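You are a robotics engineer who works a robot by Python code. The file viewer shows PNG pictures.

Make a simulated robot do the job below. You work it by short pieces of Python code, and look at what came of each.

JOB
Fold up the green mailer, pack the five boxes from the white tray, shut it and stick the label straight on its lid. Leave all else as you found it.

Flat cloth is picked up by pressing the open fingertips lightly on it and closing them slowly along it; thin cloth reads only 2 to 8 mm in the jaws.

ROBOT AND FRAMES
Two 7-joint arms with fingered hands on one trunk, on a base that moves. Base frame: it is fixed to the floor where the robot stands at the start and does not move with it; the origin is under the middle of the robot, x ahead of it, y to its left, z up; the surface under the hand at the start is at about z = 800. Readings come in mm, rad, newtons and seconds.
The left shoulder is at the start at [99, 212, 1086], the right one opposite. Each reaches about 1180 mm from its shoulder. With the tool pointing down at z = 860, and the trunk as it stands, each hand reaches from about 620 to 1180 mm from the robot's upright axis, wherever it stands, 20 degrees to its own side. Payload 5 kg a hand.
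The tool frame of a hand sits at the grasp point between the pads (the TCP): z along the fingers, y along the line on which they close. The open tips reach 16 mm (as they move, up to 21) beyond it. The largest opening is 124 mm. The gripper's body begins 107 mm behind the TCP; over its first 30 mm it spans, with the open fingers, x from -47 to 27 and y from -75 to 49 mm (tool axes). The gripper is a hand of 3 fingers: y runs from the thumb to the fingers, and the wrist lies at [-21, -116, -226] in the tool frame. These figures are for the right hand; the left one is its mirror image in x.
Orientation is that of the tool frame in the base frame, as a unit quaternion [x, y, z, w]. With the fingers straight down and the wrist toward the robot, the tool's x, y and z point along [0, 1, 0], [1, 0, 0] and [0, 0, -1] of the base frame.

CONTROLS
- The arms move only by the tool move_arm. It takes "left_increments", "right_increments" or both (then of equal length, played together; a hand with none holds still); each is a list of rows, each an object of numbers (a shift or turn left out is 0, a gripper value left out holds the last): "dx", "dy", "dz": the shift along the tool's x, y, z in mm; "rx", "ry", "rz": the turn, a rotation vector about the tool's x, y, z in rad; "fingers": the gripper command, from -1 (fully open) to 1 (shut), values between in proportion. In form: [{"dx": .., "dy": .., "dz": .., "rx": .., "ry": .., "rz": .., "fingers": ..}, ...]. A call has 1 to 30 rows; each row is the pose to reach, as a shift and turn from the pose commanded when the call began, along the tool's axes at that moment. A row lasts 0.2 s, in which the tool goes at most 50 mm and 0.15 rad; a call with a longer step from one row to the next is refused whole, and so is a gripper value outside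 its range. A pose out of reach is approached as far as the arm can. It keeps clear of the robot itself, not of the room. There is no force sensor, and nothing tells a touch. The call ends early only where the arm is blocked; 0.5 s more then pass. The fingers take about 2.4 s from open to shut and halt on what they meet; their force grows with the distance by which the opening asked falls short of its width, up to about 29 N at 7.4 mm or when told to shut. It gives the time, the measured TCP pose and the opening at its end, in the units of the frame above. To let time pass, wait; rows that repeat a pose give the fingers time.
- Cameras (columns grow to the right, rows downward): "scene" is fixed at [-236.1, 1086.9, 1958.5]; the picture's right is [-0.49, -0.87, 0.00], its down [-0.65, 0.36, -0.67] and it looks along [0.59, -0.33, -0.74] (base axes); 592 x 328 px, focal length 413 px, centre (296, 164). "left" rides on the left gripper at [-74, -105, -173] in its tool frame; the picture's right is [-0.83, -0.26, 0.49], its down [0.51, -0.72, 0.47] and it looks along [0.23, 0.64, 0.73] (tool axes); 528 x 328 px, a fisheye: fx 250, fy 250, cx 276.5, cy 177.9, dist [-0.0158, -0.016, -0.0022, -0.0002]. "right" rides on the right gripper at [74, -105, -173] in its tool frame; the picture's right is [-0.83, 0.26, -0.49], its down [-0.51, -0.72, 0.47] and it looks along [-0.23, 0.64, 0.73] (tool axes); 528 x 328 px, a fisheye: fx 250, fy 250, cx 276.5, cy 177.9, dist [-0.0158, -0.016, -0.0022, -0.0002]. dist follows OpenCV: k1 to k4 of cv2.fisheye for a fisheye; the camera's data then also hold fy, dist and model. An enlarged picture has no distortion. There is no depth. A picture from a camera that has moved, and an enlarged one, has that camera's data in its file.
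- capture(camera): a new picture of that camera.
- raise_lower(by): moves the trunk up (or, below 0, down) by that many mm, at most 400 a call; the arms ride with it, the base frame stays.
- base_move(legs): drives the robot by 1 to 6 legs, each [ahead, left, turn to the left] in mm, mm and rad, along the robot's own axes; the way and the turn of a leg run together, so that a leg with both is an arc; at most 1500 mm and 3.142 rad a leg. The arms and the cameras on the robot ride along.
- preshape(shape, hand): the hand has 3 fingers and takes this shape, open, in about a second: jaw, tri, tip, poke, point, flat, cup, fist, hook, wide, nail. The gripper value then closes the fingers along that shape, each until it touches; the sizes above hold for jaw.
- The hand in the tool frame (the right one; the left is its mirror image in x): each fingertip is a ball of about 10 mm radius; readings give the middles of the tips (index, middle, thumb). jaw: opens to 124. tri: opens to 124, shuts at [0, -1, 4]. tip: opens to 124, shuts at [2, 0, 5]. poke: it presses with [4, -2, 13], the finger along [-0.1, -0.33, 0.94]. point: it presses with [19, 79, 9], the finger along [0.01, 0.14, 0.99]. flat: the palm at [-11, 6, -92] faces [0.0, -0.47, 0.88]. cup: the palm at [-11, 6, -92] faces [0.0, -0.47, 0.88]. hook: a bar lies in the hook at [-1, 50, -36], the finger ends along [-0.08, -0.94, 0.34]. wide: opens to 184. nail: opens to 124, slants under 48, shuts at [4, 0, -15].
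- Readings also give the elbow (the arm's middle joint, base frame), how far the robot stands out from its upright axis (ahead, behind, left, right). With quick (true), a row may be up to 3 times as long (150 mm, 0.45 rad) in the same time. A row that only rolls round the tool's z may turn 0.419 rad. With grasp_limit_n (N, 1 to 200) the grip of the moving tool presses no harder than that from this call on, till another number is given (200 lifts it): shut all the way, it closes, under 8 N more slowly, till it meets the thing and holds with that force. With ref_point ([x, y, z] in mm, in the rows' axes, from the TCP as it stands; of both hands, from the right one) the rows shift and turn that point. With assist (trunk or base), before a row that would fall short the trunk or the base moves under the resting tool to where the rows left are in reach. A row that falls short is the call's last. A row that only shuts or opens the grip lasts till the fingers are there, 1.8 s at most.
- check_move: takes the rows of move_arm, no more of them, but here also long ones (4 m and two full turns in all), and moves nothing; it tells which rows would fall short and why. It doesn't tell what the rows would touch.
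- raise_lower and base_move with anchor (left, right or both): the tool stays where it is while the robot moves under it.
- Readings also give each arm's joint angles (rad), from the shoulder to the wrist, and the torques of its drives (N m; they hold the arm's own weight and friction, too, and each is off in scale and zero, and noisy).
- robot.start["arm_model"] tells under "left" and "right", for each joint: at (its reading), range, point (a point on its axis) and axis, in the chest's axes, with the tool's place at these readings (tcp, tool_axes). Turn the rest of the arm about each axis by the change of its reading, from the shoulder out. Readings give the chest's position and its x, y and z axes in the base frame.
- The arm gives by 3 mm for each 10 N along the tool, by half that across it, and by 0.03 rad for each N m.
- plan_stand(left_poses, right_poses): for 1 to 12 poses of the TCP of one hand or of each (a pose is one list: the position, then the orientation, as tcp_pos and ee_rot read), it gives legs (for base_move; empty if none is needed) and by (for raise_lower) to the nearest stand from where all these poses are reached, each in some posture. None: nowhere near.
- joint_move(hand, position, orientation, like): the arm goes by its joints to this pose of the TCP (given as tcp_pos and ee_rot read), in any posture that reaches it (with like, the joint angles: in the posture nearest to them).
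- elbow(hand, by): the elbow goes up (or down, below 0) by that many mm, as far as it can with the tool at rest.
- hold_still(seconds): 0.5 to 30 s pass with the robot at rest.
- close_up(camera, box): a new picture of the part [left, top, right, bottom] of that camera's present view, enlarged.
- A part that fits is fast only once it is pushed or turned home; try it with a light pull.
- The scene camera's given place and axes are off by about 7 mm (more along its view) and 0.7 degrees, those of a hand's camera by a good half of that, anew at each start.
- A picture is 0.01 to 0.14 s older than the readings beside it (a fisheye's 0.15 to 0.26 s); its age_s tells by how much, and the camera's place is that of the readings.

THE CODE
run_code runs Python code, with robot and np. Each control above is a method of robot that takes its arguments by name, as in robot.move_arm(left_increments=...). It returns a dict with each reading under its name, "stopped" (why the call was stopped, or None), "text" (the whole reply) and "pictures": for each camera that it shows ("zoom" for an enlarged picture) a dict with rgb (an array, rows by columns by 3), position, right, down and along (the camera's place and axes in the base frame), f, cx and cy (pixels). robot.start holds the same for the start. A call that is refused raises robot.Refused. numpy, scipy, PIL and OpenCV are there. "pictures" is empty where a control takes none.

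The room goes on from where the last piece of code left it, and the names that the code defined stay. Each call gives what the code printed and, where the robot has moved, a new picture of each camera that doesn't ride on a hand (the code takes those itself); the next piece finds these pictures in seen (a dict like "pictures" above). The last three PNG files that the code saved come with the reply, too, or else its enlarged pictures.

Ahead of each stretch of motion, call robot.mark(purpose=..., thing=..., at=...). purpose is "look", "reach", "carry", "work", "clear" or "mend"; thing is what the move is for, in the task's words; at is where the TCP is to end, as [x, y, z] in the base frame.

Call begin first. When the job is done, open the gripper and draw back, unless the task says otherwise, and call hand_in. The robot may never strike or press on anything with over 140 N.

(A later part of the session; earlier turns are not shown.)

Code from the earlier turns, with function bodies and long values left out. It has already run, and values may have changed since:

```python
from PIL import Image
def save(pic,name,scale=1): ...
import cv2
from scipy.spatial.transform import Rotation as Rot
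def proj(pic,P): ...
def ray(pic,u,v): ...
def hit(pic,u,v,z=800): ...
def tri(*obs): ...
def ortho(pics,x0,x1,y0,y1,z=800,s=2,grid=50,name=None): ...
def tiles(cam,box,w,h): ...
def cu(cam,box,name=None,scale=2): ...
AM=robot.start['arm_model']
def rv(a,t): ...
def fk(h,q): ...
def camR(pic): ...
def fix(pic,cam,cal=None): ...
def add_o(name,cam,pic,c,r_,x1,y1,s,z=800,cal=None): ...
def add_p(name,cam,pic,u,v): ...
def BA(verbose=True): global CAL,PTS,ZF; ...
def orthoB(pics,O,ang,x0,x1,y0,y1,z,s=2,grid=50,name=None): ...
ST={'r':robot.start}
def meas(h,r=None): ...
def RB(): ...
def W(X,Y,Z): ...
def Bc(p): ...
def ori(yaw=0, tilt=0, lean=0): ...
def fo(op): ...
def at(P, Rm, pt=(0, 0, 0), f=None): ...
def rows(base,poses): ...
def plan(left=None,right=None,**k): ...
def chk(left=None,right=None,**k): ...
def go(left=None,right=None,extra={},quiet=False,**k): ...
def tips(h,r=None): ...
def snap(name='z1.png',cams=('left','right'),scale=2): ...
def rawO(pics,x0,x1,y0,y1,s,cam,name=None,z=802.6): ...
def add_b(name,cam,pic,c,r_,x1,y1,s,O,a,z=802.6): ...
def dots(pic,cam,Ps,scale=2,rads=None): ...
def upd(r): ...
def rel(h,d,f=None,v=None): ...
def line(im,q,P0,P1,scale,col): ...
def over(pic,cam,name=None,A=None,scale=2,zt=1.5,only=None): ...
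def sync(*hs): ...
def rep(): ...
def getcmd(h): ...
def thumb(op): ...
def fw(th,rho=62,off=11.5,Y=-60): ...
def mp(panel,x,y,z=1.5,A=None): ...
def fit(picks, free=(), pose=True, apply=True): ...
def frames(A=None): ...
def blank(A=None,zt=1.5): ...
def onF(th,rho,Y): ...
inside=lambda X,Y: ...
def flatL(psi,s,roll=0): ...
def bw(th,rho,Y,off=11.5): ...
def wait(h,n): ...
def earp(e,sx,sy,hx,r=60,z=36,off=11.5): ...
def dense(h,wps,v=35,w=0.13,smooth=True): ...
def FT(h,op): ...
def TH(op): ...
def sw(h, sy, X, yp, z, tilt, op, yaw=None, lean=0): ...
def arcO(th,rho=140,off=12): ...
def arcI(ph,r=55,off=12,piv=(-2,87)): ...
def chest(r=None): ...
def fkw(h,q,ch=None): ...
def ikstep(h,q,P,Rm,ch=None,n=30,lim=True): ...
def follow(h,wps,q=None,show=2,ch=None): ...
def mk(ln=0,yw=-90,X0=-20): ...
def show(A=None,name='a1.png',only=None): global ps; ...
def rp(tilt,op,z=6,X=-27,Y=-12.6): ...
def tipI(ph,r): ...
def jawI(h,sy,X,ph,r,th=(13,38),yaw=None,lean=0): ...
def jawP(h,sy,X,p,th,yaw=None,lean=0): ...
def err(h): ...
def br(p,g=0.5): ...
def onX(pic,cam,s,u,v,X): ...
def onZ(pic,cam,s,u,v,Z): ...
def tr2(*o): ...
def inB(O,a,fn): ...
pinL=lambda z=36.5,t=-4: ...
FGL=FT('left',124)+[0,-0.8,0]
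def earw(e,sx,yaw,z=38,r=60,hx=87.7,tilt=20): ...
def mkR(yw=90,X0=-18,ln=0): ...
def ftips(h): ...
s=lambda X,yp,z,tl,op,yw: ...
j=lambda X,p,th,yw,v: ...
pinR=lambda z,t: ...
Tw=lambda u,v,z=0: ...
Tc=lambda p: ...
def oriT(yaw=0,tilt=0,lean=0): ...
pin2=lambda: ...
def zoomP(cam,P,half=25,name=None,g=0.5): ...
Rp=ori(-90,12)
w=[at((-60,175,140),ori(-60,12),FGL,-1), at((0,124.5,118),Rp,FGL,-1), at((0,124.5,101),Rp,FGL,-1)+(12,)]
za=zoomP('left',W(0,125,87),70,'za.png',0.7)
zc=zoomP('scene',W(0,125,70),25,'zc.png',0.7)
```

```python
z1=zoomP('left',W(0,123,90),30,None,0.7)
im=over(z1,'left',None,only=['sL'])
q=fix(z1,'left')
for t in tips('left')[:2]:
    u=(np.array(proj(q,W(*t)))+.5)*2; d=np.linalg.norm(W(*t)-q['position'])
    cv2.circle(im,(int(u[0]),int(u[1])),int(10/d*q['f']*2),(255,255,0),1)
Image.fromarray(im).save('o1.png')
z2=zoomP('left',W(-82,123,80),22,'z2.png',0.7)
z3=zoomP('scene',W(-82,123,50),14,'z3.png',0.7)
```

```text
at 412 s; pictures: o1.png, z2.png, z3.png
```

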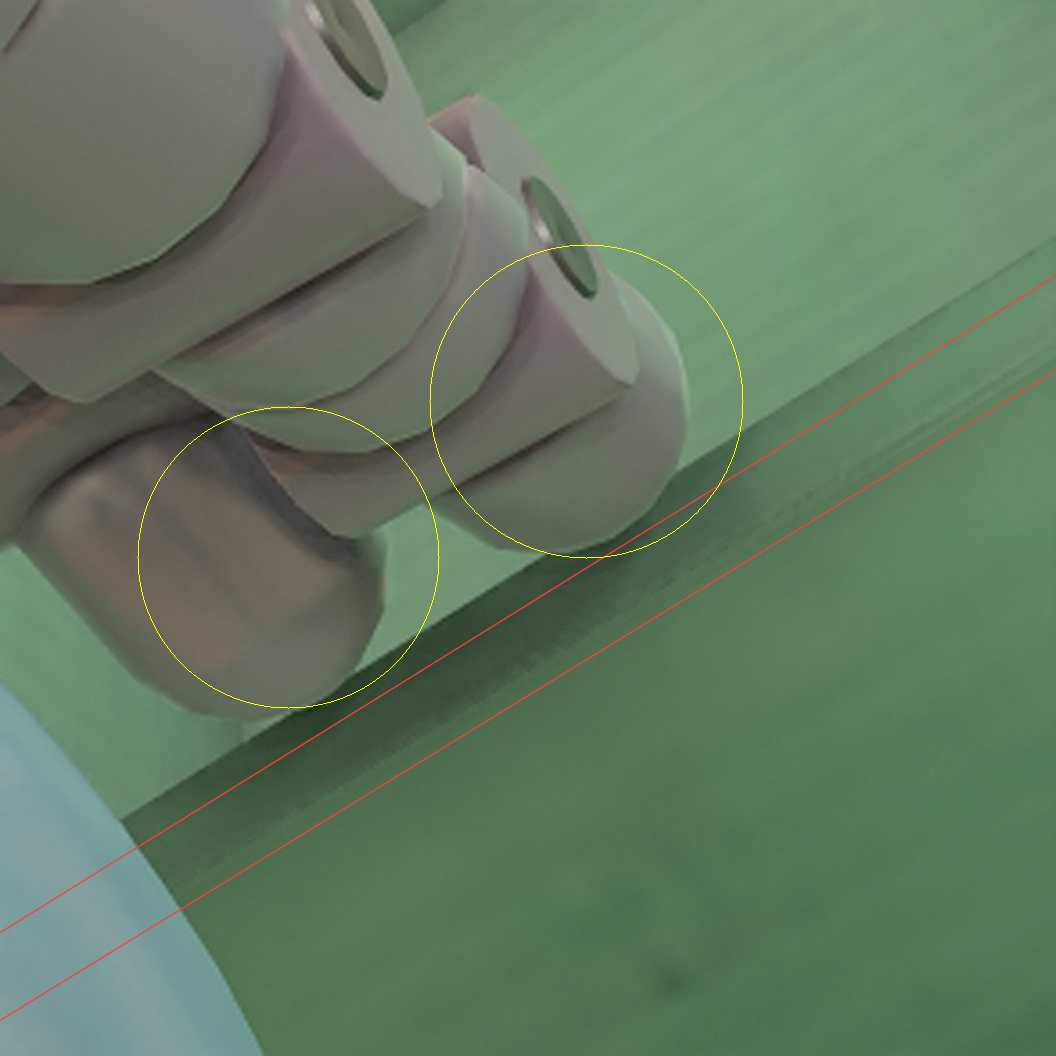

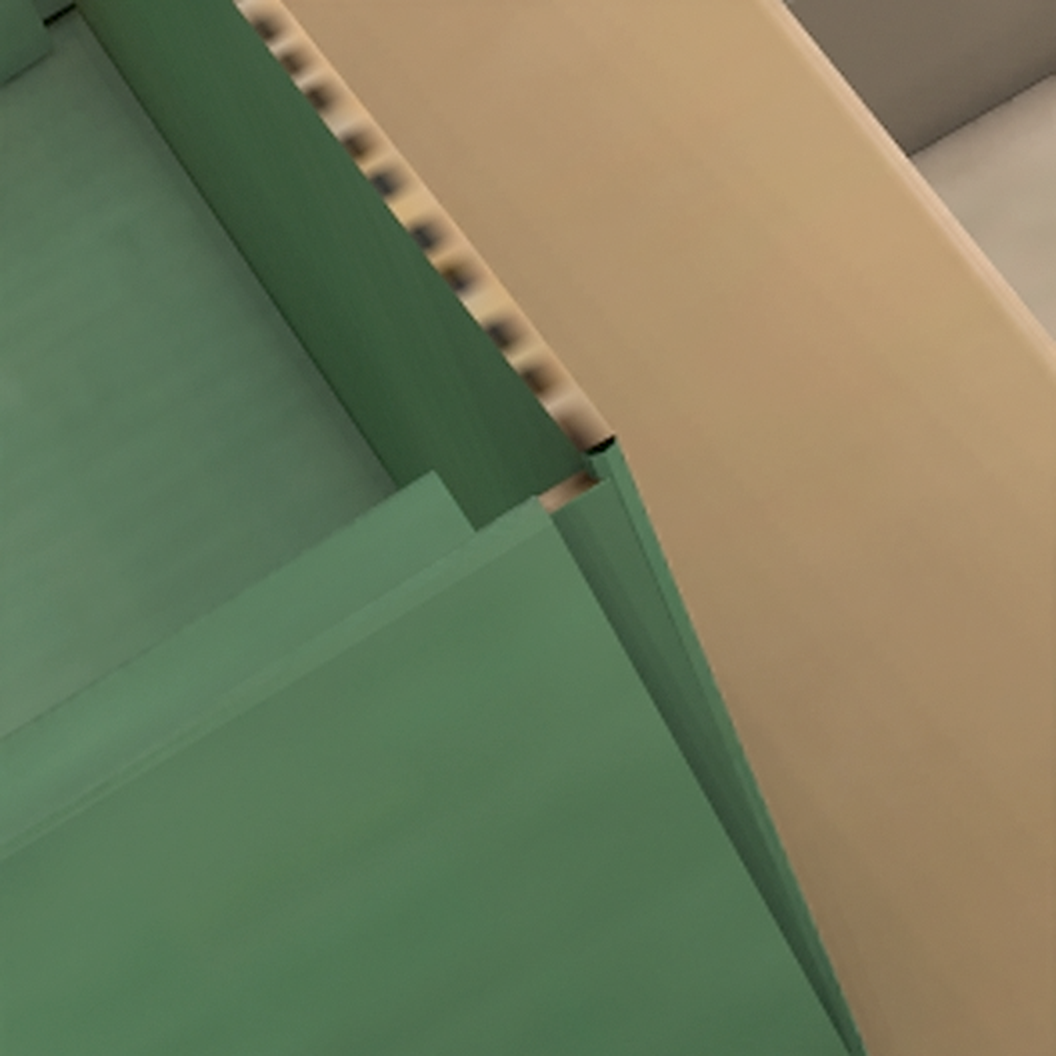

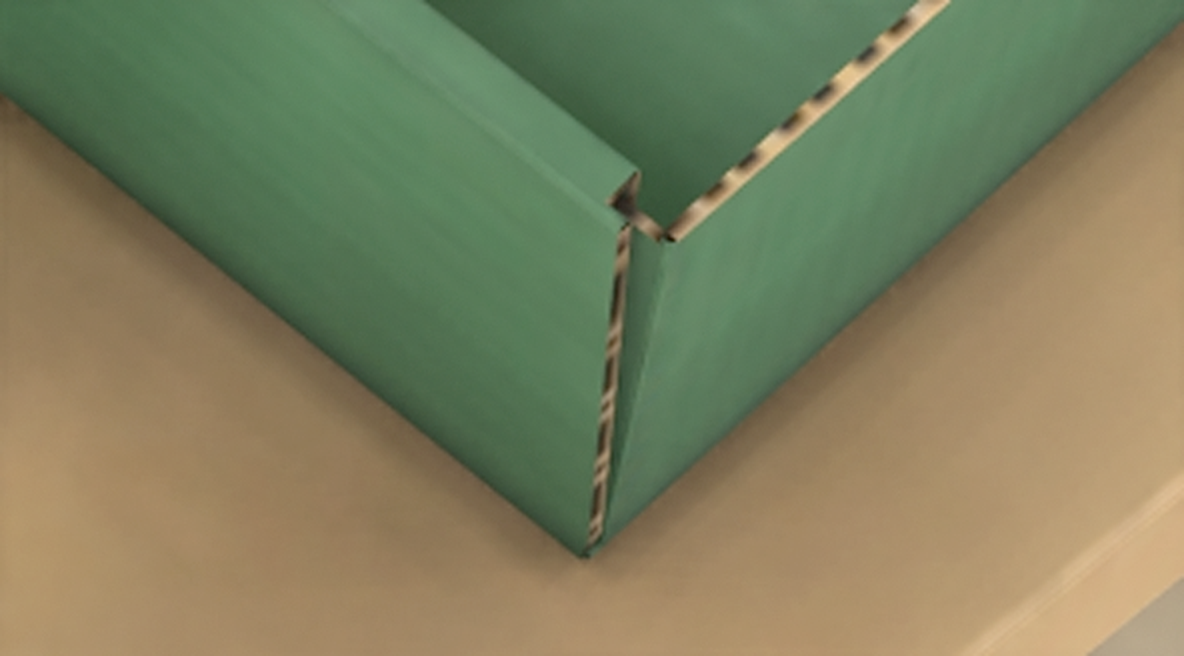

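```python
Rp=ori(-94,12)
w=[at((0,121.5,98),Rp,FGL,-1)+(6,), at((0,121.5,88),Rp,FGL,-1)+(5,)]
robot.mark(purpose='work',thing='press the green mailer\'s left wall home',at=at((0,121.5,72),Rp,FGL)[0].round(0).tolist())
go(left=w)
print(tips('left').round(1), err('left').round(1))
za=zoomP('left',W(-20,123,87),70,'za.png',0.7)
z3=zoomP('scene',W(-40,123,70),18,'z3.png',0.7)
```

```text
t 413.2
left B [  1.8 190.6  80.6] err [ 0.  -0.6  3.3] [-0.9  0.  -0.2] open 117.9 q [1.85, 1.27, -1.64, 1.59, 2.42, -1.08, -1.52] elb [-357.  523.  393.]
right B [ -30.5 -560.   149.6] err [-0.2  0.4  0.2] [ 0. -0. -0.] open 95.5 q [1.42, 0.85, -0.65, 1.35, 1.82, -1.69, -1.29] elb [-448. -699.  258.]
drift {'left': array([ 0.3, -0.9, -0.2]), 'right': array([0., 0., 0.])}
[[-11.6 123.2  92. ]
 [ 11.5 117.4  93.5]
 [  6.5 260.1  62.7]] [ 0.  -0.6  3.3]
at 413 s; pictures: scene, za.png, z3.png
```

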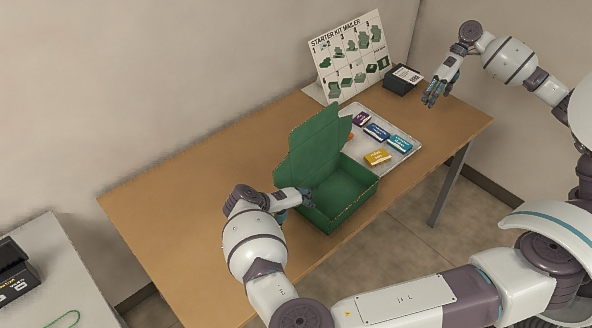

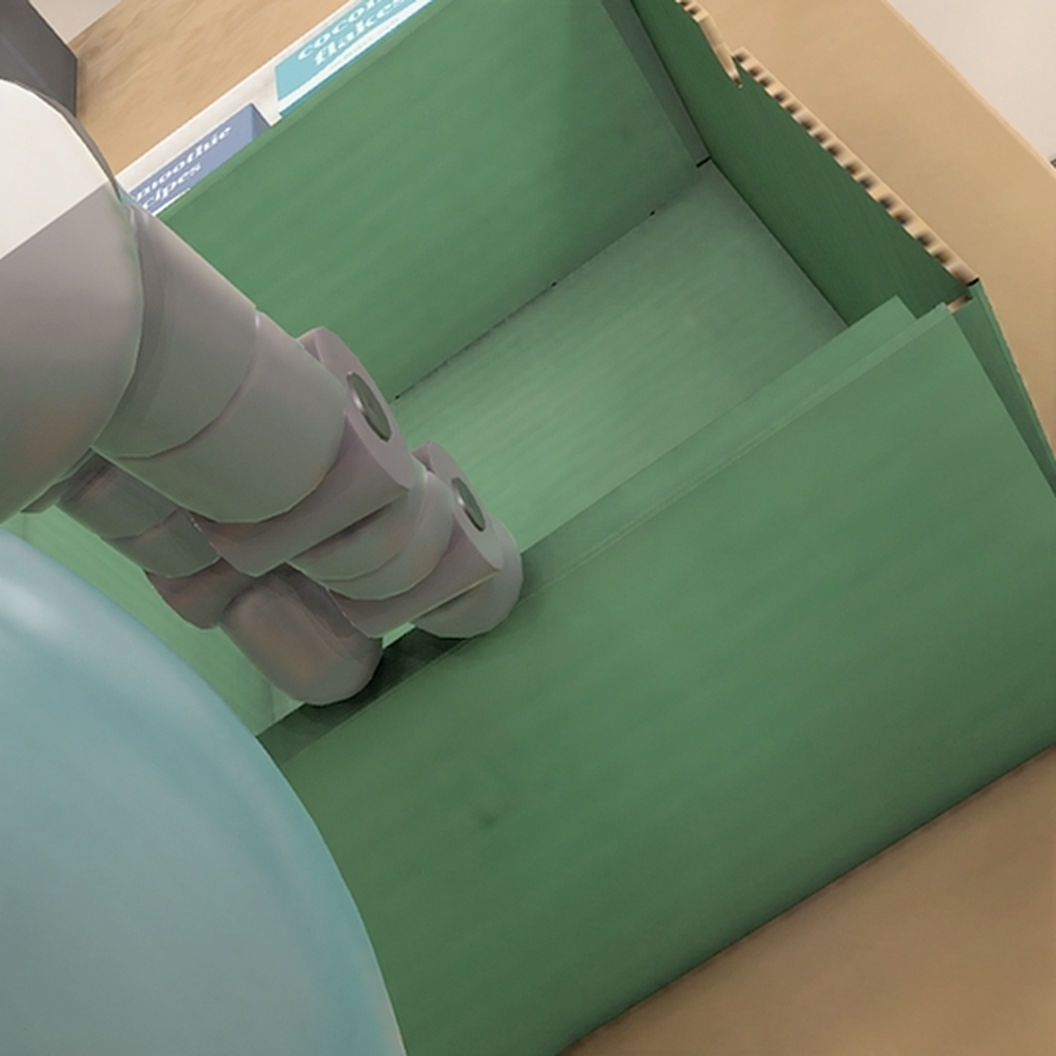

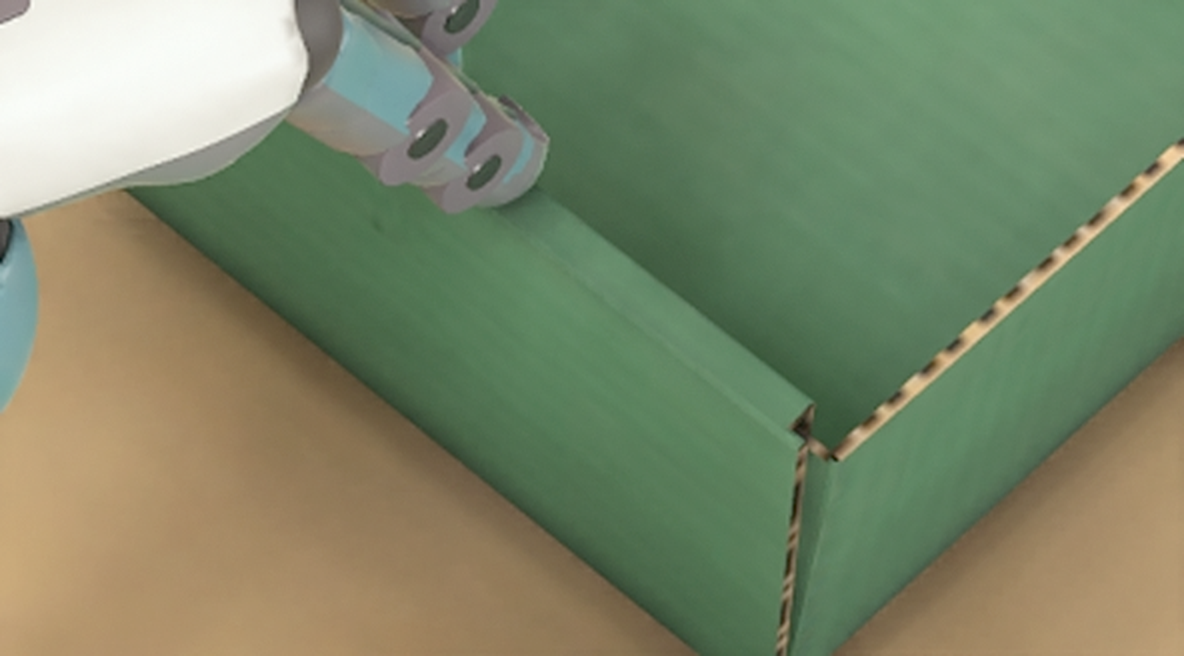

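```python
Rp=ori(-91,12)
w=[at((0,123.5,72),Rp,FGL,-1)+(5,)]
go(left=w)
print(tips('left').round(1), err('left').round(1), ST['r']['left_joint torques'])
za=zoomP('left',W(-20,123,87),70,'za.png',0.7)
z3=zoomP('scene',W(-40,123,70),18,'z3.png',0.7)
```

```text
t 414.8
left B [ -0.1 191.1  75.7] err [ 2.2 -3.6 14.3] [-3.2 -0.9  0. ] open 118.4 q [1.81, 1.3, -1.63, 1.6, 2.46, -1.02, -1.54] elb [-365.  525.  388.]
right B [ -30.7 -560.9  150.8] err [-0.4 -0.5  1.4] [ 0.  -0.2 -0. ] open 95.5 q [1.42, 0.85, -0.65, 1.34, 1.82, -1.69, -1.3] elb [-448. -699.  258.]
drift {'left': array([-0. ,  0.6, -0.1]), 'right': array([0., 0., 0.])}
[[ -9.5 119.9  92.4]
 [ 14.3 116.6  91.8]
 [  1.1 260.   55.1]] [ 2.2 -3.6 14.3] [14.02, 4.87, 4.85, -1.06, -3.54, 0.03, -0.46]
at 415 s; pictures: scene, za.png, z3.png
```

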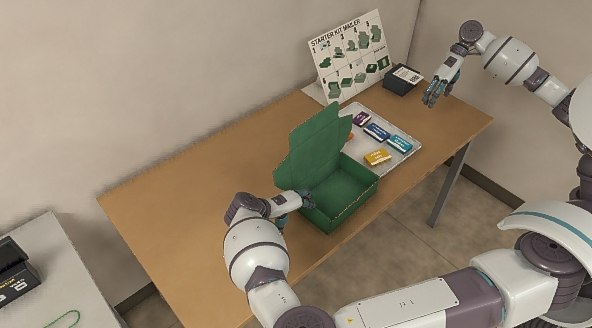

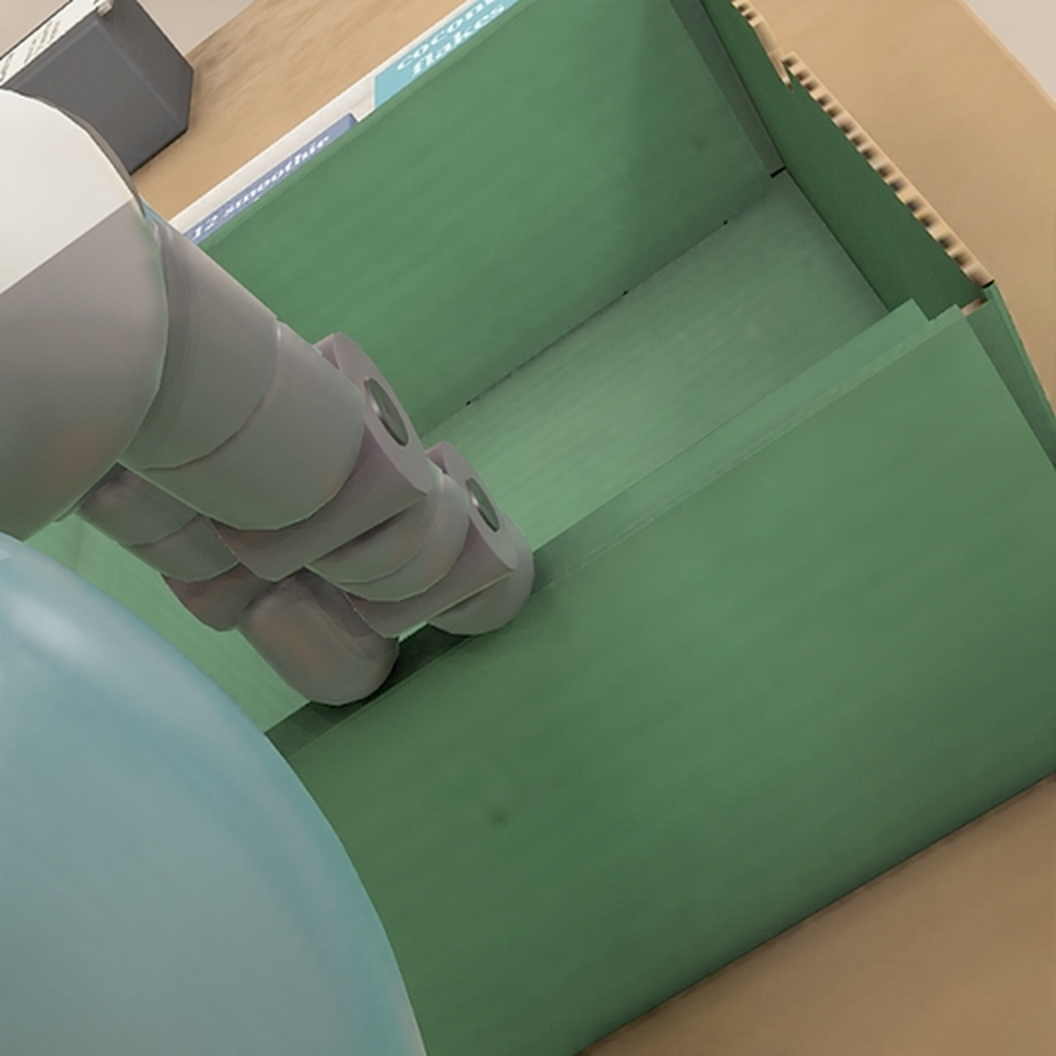

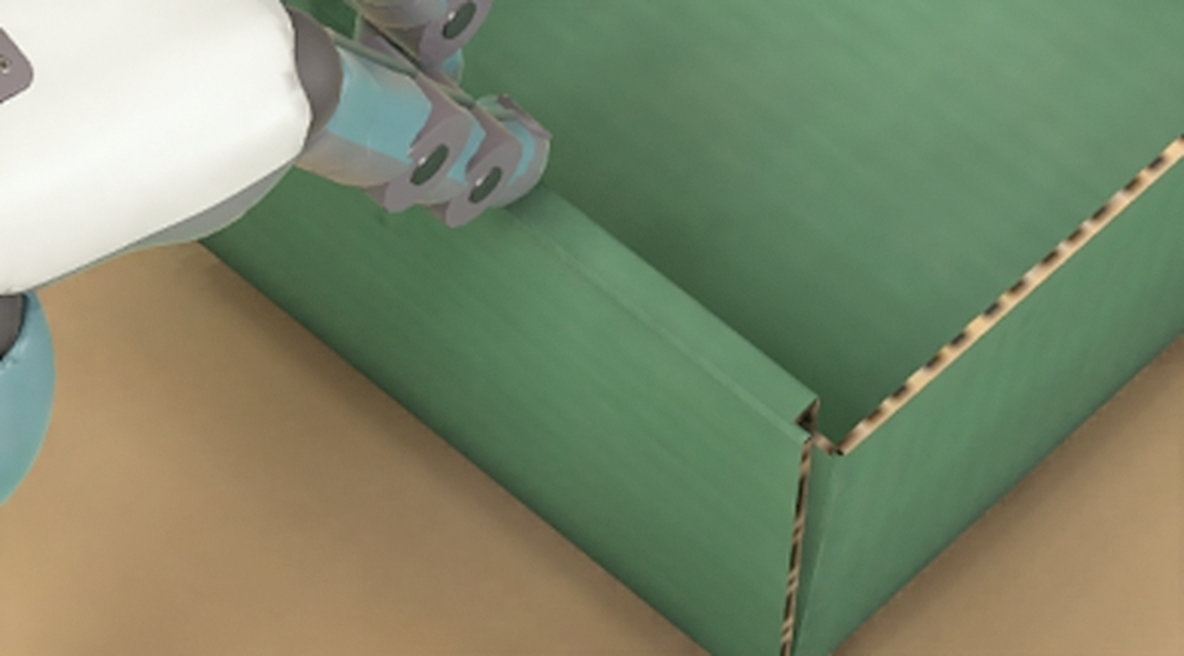

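```python
BOX={'rec':[(718.8,257.4),(730.7,201.5),(638.8,181.4),(626.2,237.1)],'coco':[(615.3,217.7),(627.5,164.9),(545.9,145.2),(533.4,198.1)],'oats':[(590.3,346.8),(590.5,257),(534.9,257.2),(534.9,347)],'mango':[(737.9,408.9),(758.1,323.6),(708.2,311.9),(687.4,397.2)],'chia':[(786.5,270.3),(811.3,200.4),(765.5,183.7),(739.7,254)]}
for k,v in BOX.items(): print(k,Bc(np.r_[np.mean(v,0),800]).round(1))
print({k:np.round(v,1) for k,v in PTS.items() if k[:3] in ('rec','coc','oat','man','chi','tra')})
c=Bc(np.r_[np.mean(BOX['rec'],0),800])
for tl in (0,-8):
  w=[at((c[0],c[1],85),ori(85.7,tl),(0,0,0),fo(82)), at((c[0],c[1],11),ori(85.7,0),(0,0,0),fo(82)),at((c[0],c[1],120),ori(88,0)),at((0,-200,130),ori(90,0)),at((0,40,130),ori(90,0)),at((0,40,14),ori(90,0))]
chk(right=w); q=follow('right',w,show=3)
zt=cu('scene',[325,95,430,185],'zt.png',2)
```

```text
rec [  94.7 -371.8    0. ]
coco [ -10.1 -380.     0. ]
oats [   7.2 -259.4    0. ]
mango [ 177.5 -249.3    0. ]
chia [ 190.  -392.2    0. ]
{'chia0': array([786.2, 271.9, 820. ]), 'chia1': array([811.2, 202.1, 820.4]), 'chia2': array([765.4, 185.2, 820. ]), 'chia3': array([739.5, 255.4, 819.6]), 'rec0': array([718.6, 258.7, 820.4]), 'rec1': array([730.6, 202.9, 820.6]), 'rec2': array([638.8, 182.5, 820. ]), 'rec3': array([626. , 238.1, 820. ]), 'coco0': array([615.3, 218.6, 822.4]), 'coco1': array([627.6, 166. , 821.9]), 'coco2': array([546.2, 146. , 820.9]), 'coco3': array([533.5, 198.8, 821.6]), 'oats0': array([589.8, 347.6, 824.6]), 'oats1': array([590.3, 257.8, 823.9]), 'oats2': array([534.7, 257.9, 824.3]), 'oats3': array([534.4, 347.6, 824.5]), 'mango0': array([737.2, 410.3, 821.6]), 'mango1': array([757.7, 325. , 821.3]), 'mango2': array([707.8, 313.2, 821.5]), 'mango3': array([686.8, 398.4, 821.8])}
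33 rows: every row is in reach
right fingertips at the last pose, as now bent (base frame): [[446.0, 639.0, 809.0], [468.0, 646.0, 810.0], [487.0, 531.0, 810.0]]
1 [ 1.5  0.8 -0.7  1.3  1.8 -1.7 -1.2] 0.0 elb [-419. -677.  255.]
4 [ 1.5  0.6 -0.8  1.3  1.6 -1.6 -1.1] 0.0 elb [-350. -617.  255.]
7 [ 1.6  0.5 -0.9  1.2  1.5 -1.6 -1.1] 0.0 elb [-315. -576.  254.]
10 [ 1.5  0.5 -0.9  1.1  1.5 -1.5 -1.2] 0.0 elb [-327. -564.  217.]
13 [ 1.6  0.5 -0.8  1.1  1.6 -1.6 -1.2] 0.0 elb [-318. -573.  243.]
16 [ 1.6  0.5 -0.8  1.2  1.6 -1.6 -1.1] 0.0 elb [-319. -578.  249.]
19 [ 1.5  0.5 -0.8  1.5  1.6 -1.5 -0.9] 0.0 elb [-330. -574.  223.]
22 [ 1.5  0.4 -0.9  1.6  1.5 -1.5 -0.8] 0.0 elb [-314. -539.  210.]
25 [ 1.5  0.2 -1.   1.6  1.4 -1.4 -0.7] 0.0 elb [-277. -466.  209.]
28 [ 1.6  0.1 -1.   1.5  1.4 -1.4 -0.6] 0.0 elb [-254. -402.  216.]
31 [ 1.5  0.1 -1.   1.4  1.3 -1.4 -0.6] 0.0 elb [-261. -396.  199.]
33 [ 1.4  0.1 -1.1  1.4  1.3 -1.3 -0.7] 0.0 elb [-280. -392.  167.]
at 415 s; pictures: scene, zt.png
```

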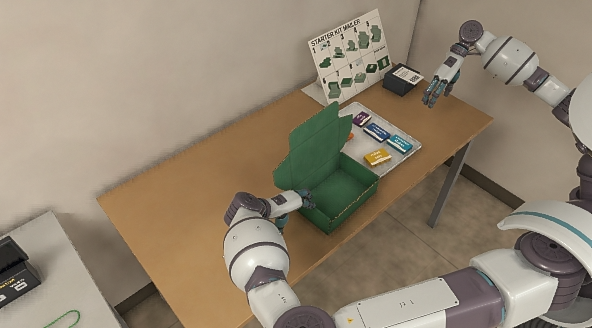

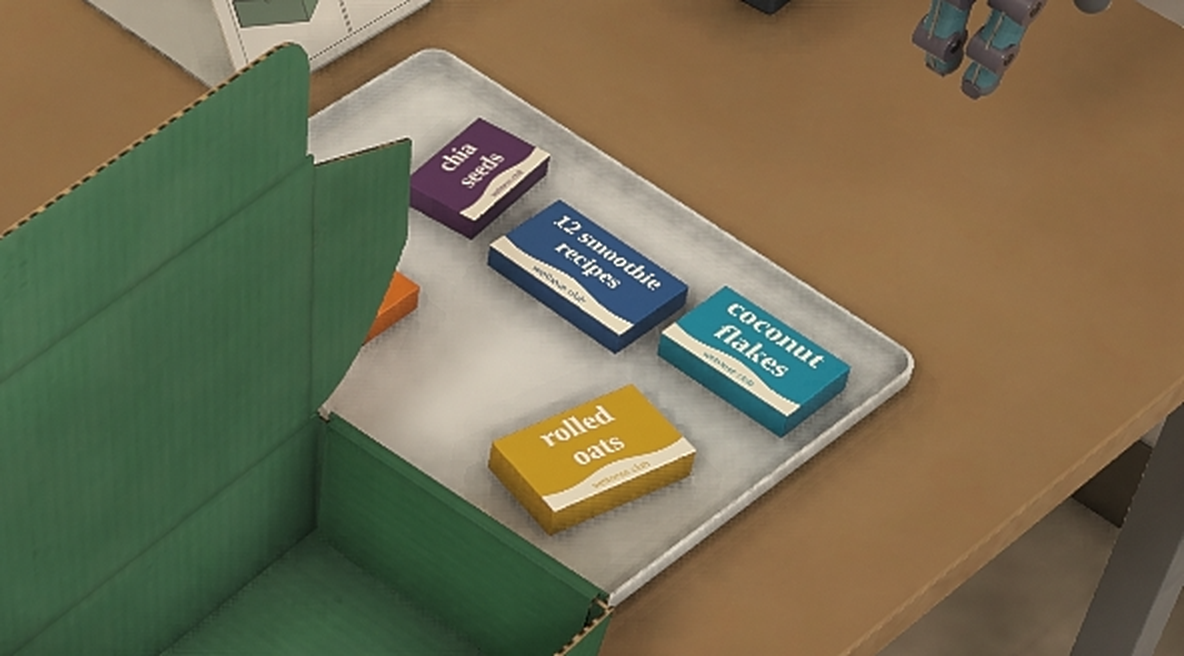

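```python
print([ (np.round(j['range'],2)) for j in robot.start['arm_model']['right']['joints']] if 'joints' in robot.start['arm_model']['right'] else robot.start['arm_model']['right'].keys())
q=fix(zt,'scene')
for u,v in [(460,55),(680,197),(900,345)]:
    print(Bc(hit(q,u/2,v/2,814)).round(0))
```

```text
dict_keys(['at', 'range', 'point', 'axis', 'slides', 'tcp', 'tool_axes'])
[ 265. -469.   14.]
[  96. -458.   14.]
[ -60. -445.   14.]
at 415 s; pictures: none, as the robot has not moved
```

```python
print(AM['right']['range'])
def camclr(h,q):
    p,Rm,pts,ax=fkw(h,q); c=p+Rm@np.array([74 if h=='right' else -74,-105,-173.]); wr=p+Rm@np.array([-21 if h=='right' else 21,-116,-226.]); e=pts[3]
    d=(e-wr)/np.linalg.norm(e-wr); s=(c-wr)@d; return round(s),round(np.linalg.norm(c-wr-s*d))
def selfm(h,q,P,Rm,steps=8,sg=1,st=0.12):
    out=[]
    q,_=ikstep(h,q,P,Rm)
    for i in range(steps):
        p,Rc,pts,ax=fkw(h,q); J=np.vstack([np.cross(ax,p-pts).T/300,ax.T]); n=np.linalg.svd(J)[2][-1]
        e0=fkw(h,q)[2][3][2]; e1=fkw(h,q+1e-3*n)[2][3][2]
        q,e=ikstep(h,q+n*st*sg*np.sign(e1-e0),P,Rm); out.append(q)
        print(np.round(q,2).tolist(),round(e,3),'elb',Bc(fkw(h,q)[2][3]).round(0),'cam',camclr(h,q))
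    return out
q0=np.array(ST['r']['right_joint angles']); print(camclr('right',q0))
P,Rm,_=at((c[0],c[1],85),ori(85.7,0))
q1=follow('right',[(P,Rm,None)],show=0)
qs=selfm('right',q1,P,Rm,12,1,0.15)
```

```text
[[-1.15192, 2.96706], [-0.40143, 2.56563], [-2.56563, 2.56563], [0.03491, 2.51327], [-2.86234, 2.86234], [-2.00713, 2.00713], [-3.00197, 3.00197]]
(104, 35)
[1.58, 0.53, -0.94, 1.16, 1.64, -1.49, -1.18] 0.0 elb [-322. -586.  257.] cam (93, 57)
[1.63, 0.55, -1.04, 1.16, 1.72, -1.43, -1.18] 0.0 elb [-321. -596.  275.] cam (91, 61)
[1.68, 0.58, -1.14, 1.16, 1.79, -1.38, -1.19] 0.0 elb [-320. -605.  293.] cam (88, 65)
[1.73, 0.59, -1.25, 1.16, 1.87, -1.33, -1.21] 0.0 elb [-319. -611.  312.] cam (85, 69)
[1.79, 0.61, -1.35, 1.16, 1.95, -1.29, -1.22] 0.0 elb [-317. -616.  331.] cam (82, 72)
[1.84, 0.61, -1.46, 1.16, 2.02, -1.24, -1.24] 0.0 elb [-315. -619.  350.] cam (79, 75)
[1.9, 0.62, -1.56, 1.16, 2.1, -1.2, -1.27] 0.0 elb [-312. -620.  368.] cam (77, 78)
[1.95, 0.61, -1.67, 1.16, 2.18, -1.16, -1.3] 0.0 elb [-309. -620.  387.] cam (74, 81)
[2.01, 0.61, -1.77, 1.16, 2.27, -1.12, -1.33] 0.0 elb [-306. -618.  405.] cam (71, 83)
[2.06, 0.6, -1.87, 1.16, 2.35, -1.08, -1.36] 0.0 elb [-302. -615.  423.] cam (68, 85)
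[2.11, 0.58, -1.97, 1.16, 2.44, -1.05, -1.4] 0.0 elb [-299. -610.  440.] cam (66, 87)
[2.15, 0.56, -2.06, 1.16, 2.53, -1.02, -1.45] 0.0 elb [-295. -604.  457.] cam (63, 89)
at 415 s; pictures: none, as the robot has not moved
```

```python
P,Rm,_=at((c[0],c[1],100),ori(85.7,0))
qt,_=ikstep('right',qs[6],P,Rm)
print([Bc(fkw('right',q0+(qt-q0)*s)[0]).round(0) for s in (0.25,0.5,0.75,1)])
robot.mark(purpose='reach',thing='box "12 smoothie recipes" in the white tray',at=W(c[0],c[1],12).round(0).tolist())
r=upd(robot.joint_move(hand='right',position=P.tolist(),orientation=Rot.from_matrix(Rm).as_quat().tolist(),like=qt.tolist()))
print(r['stopped']); rep()
Rr=robot.capture(camera='right')['pictures']['right']; save(Rr,'r.png',2)
zr=zoomP('right',W(0,120,10),32,'zr.png',0.6)
```

```text
[array([   9., -493.,  136.]), array([  41., -435.,  123.]), array([  68., -394.,  111.]), array([  95., -372.,  100.])]
None
t 417.9
left B [ -0.5 190.5  75.3] err [ 1.1 -4.6 13.5] [-3.4 -1.1 -0. ] open 118.7 q [1.84, 1.3, -1.67, 1.6, 2.48, -1.01, -1.56] elb [-367.  528.  395.]
right B [  95.2 -370.3  100.5] err [0.9 1.7 0.7] [ 0.1 -0.2 -0.1] open 95.5 q [1.86, 0.62, -1.47, 1.18, 2.04, -1.24, -1.23] elb [-314. -622.  360.]
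drift {'left': array([0.7, 0.3, 0.4]), 'right': array([124.6, 188.3, -49.6])}
at 418 s; pictures: scene, r.png, zr.png
```

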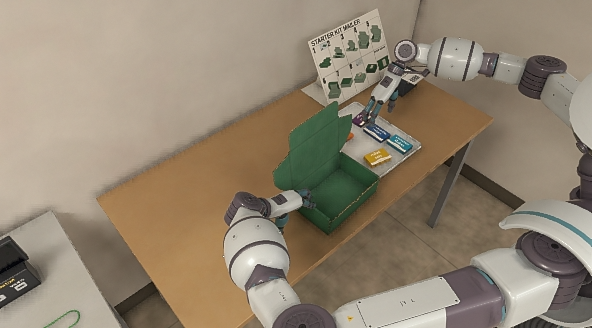

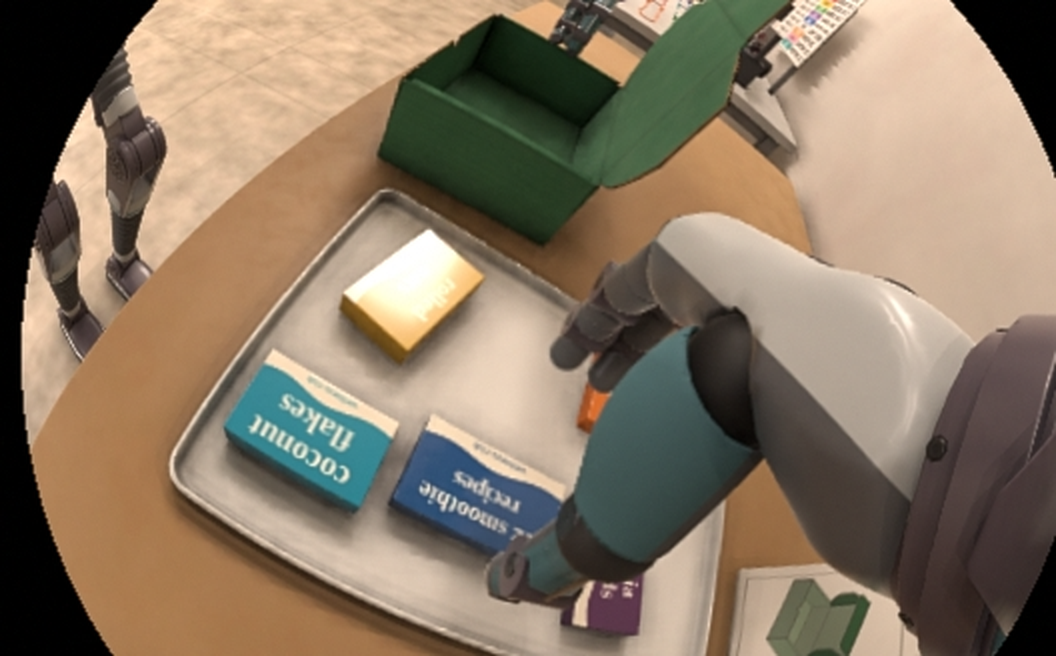

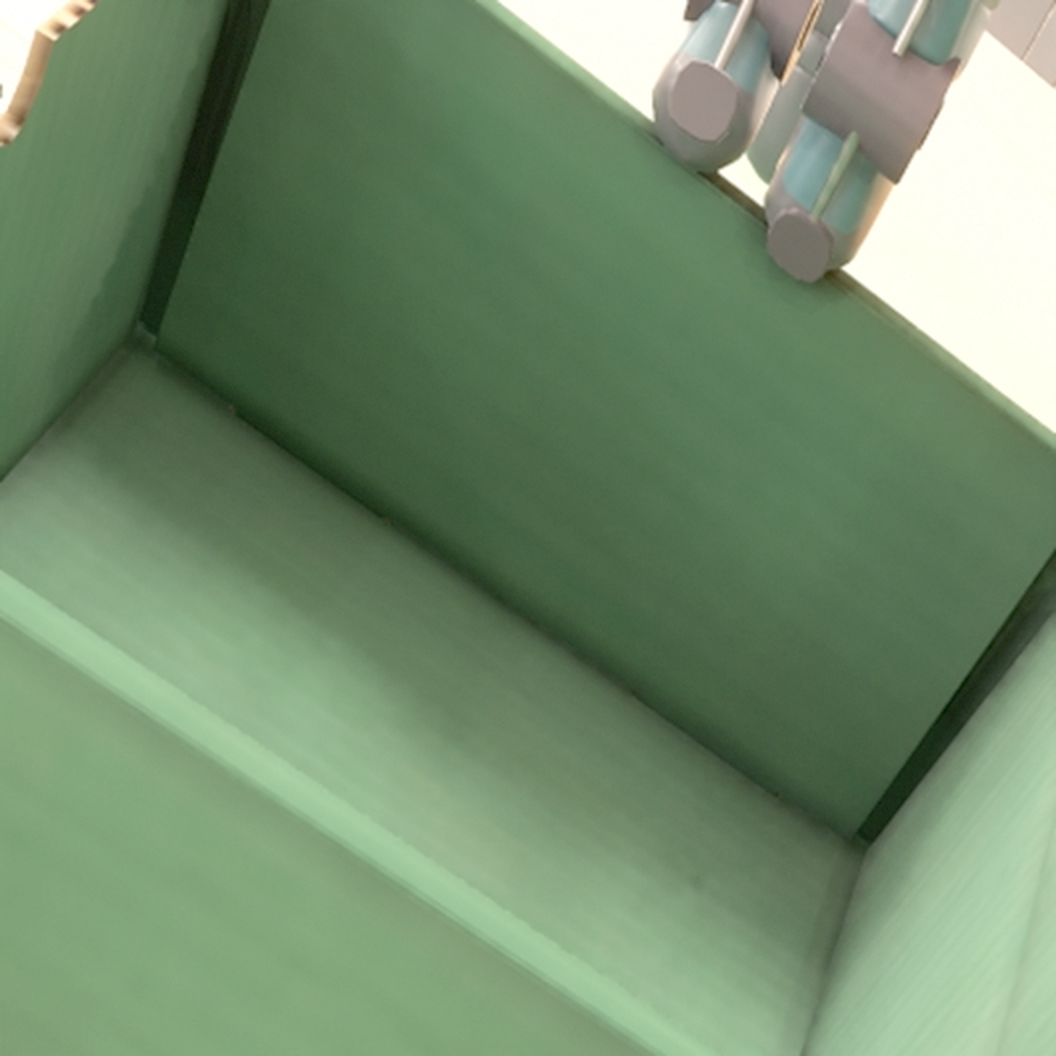

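```python
w=[at((0,122,104),ori(-91,12),FGL)+(12,), at((-20,185,150),ori(-85,10),FGL)]
robot.mark(purpose='clear',thing='green mailer\'s left wall',at=w[-1][0].round(0).tolist())
go(left=w)
zr=zoomP('right',W(0,120,10),32,'zr.png',0.6)
zq=cu('right',[90,100,310,300],None,2)
def drawbox(im,q,k,z,s=2):
    P=[np.r_[p,z] for p in BOX[k]]
    for i in range(4): line(im,q,P[i-1],P[i],s,(255,0,0))
ZT={'rec':820.3,'coco':821.8,'oats':824.3,'mango':821.5,'chia':820}
im=cv2.resize(np.ascontiguousarray(zq['rgb']),None,fx=2,fy=2,interpolation=cv2.INTER_CUBIC)
for k in BOX: drawbox(im,fix(zq,'right'),k,ZT[k])
Image.fromarray(im).save('o1.png')
```

```text
t 420.2
left B [-32.  255.4 141.6] err [-1.7  0.3  0.2] [-0.1  0.1  0.1] open 118.8 q [1.92, 1.46, -1.61, 1.72, 2.34, -1.08, -1.33] elb [-433.  560.  420.]
right B [  95.9 -371.7   99.8] err [1.5 0.4 0. ] [ 0.1 -0.1 -0.1] open 95.5 q [1.86, 0.62, -1.47, 1.18, 2.04, -1.24, -1.23] elb [-311. -619.  363.]
drift {'left': array([-0.6, -0.2, -0.6]), 'right': array([0., 0., 0.])}
at 420 s; pictures: scene, zr.png, o1.png
```

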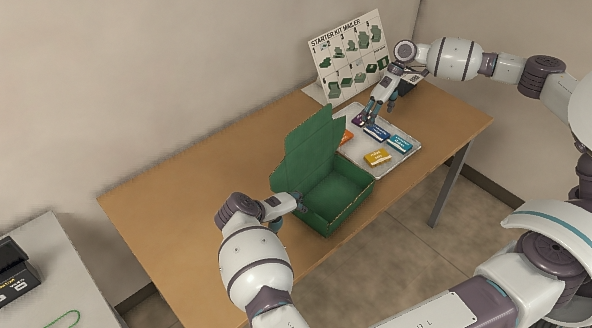

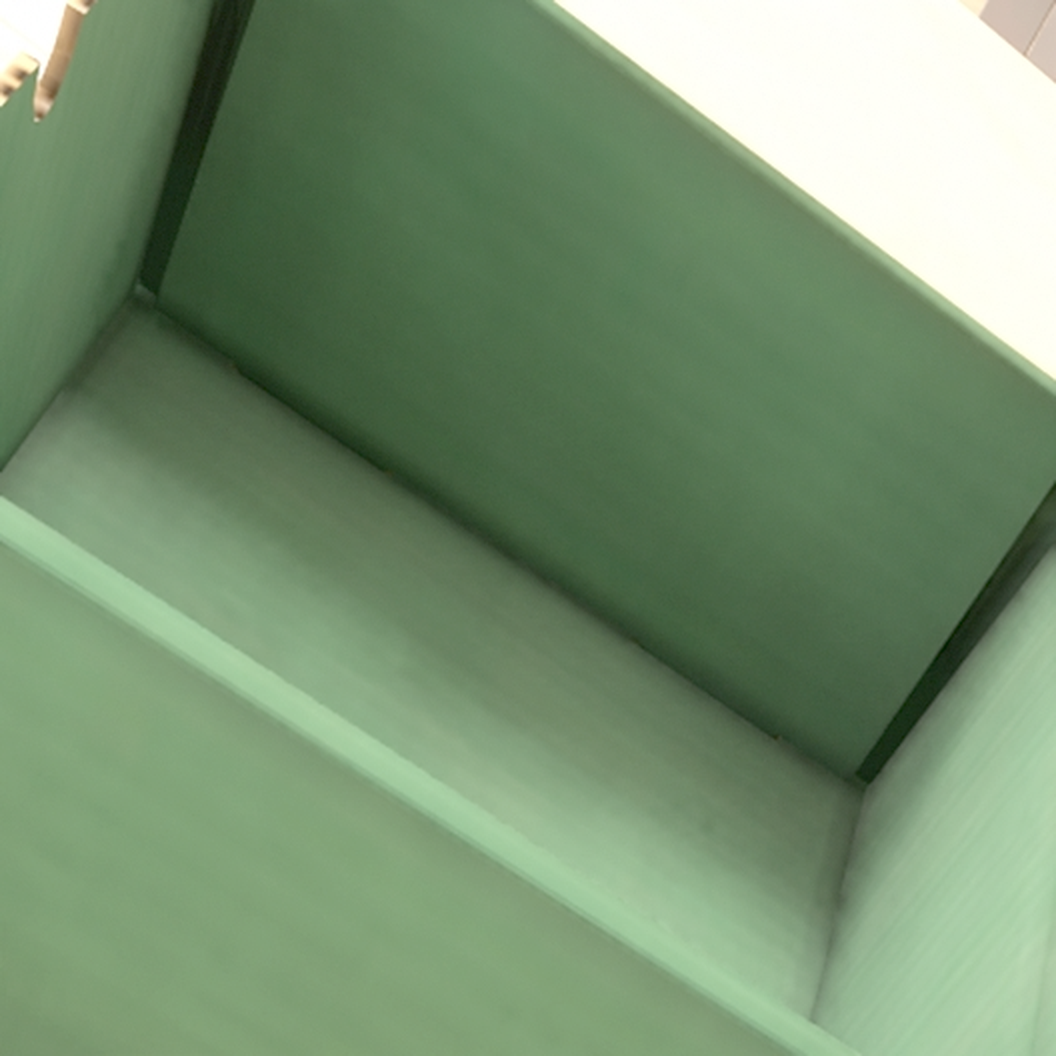

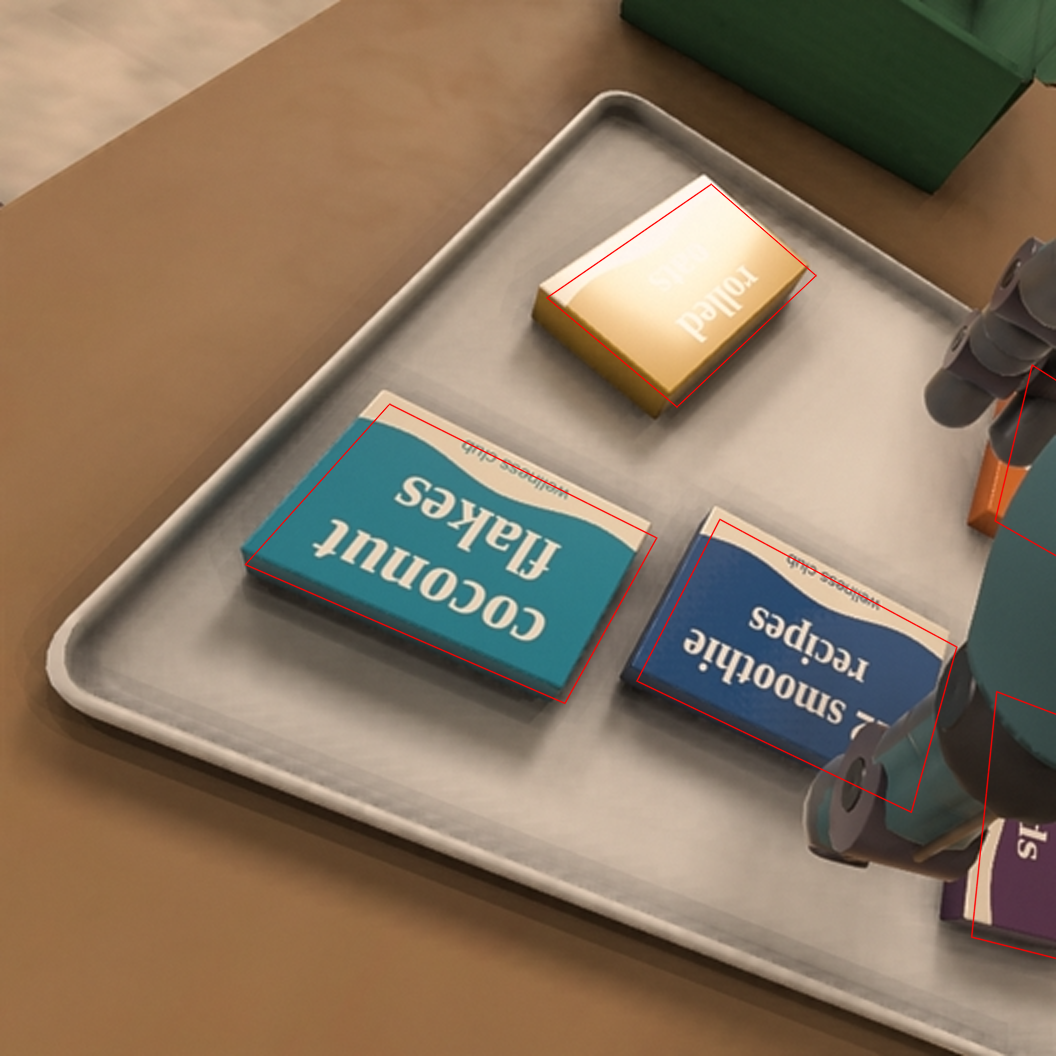

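```python
for k,pp_ in {'rec':[(950,634),(716,506),(630,668)],'coco':[(650,523),(385,390),(242,549),(558,688)],'oats':[(808,267),(705,175),(540,286),(668,395)]}.items():
    print(k,[hit(fix(zq,'right'),(u+.5)/2-.5,(v+.5)/2-.5,ZT[k])[:2].round(1).tolist() for u,v in pp_], BOX[k])
zr=br(cu('right',[180,0,330,130],None,2),0.6); save(zr,'zr.png',2)
zc=zoomP('scene',W(0,0,60),45,'zc.png',0.8)
zl=zoomP('left',W(0,0,40),100,'zl.png',0.7)
```

```text
rec [[714.6, 259.7], [622.6, 239.9], [635.1, 183.0]] [(718.8, 257.4), (730.7, 201.5), (638.8, 181.4), (626.2, 237.1)]
coco [[610.8, 220.1], [529.5, 200.4], [542.4, 147.4], [623.5, 166.8]] [(615.3, 217.7), (627.5, 164.9), (545.9, 145.2), (533.4, 198.1)]
oats [[585.8, 347.5], [530.6, 348.6], [530.5, 259.0], [585.7, 258.3]] [(590.3, 346.8), (590.5, 257), (534.9, 257.2), (534.9, 347)]
at 420 s; pictures: zr.png, zc.png, zl.png
```

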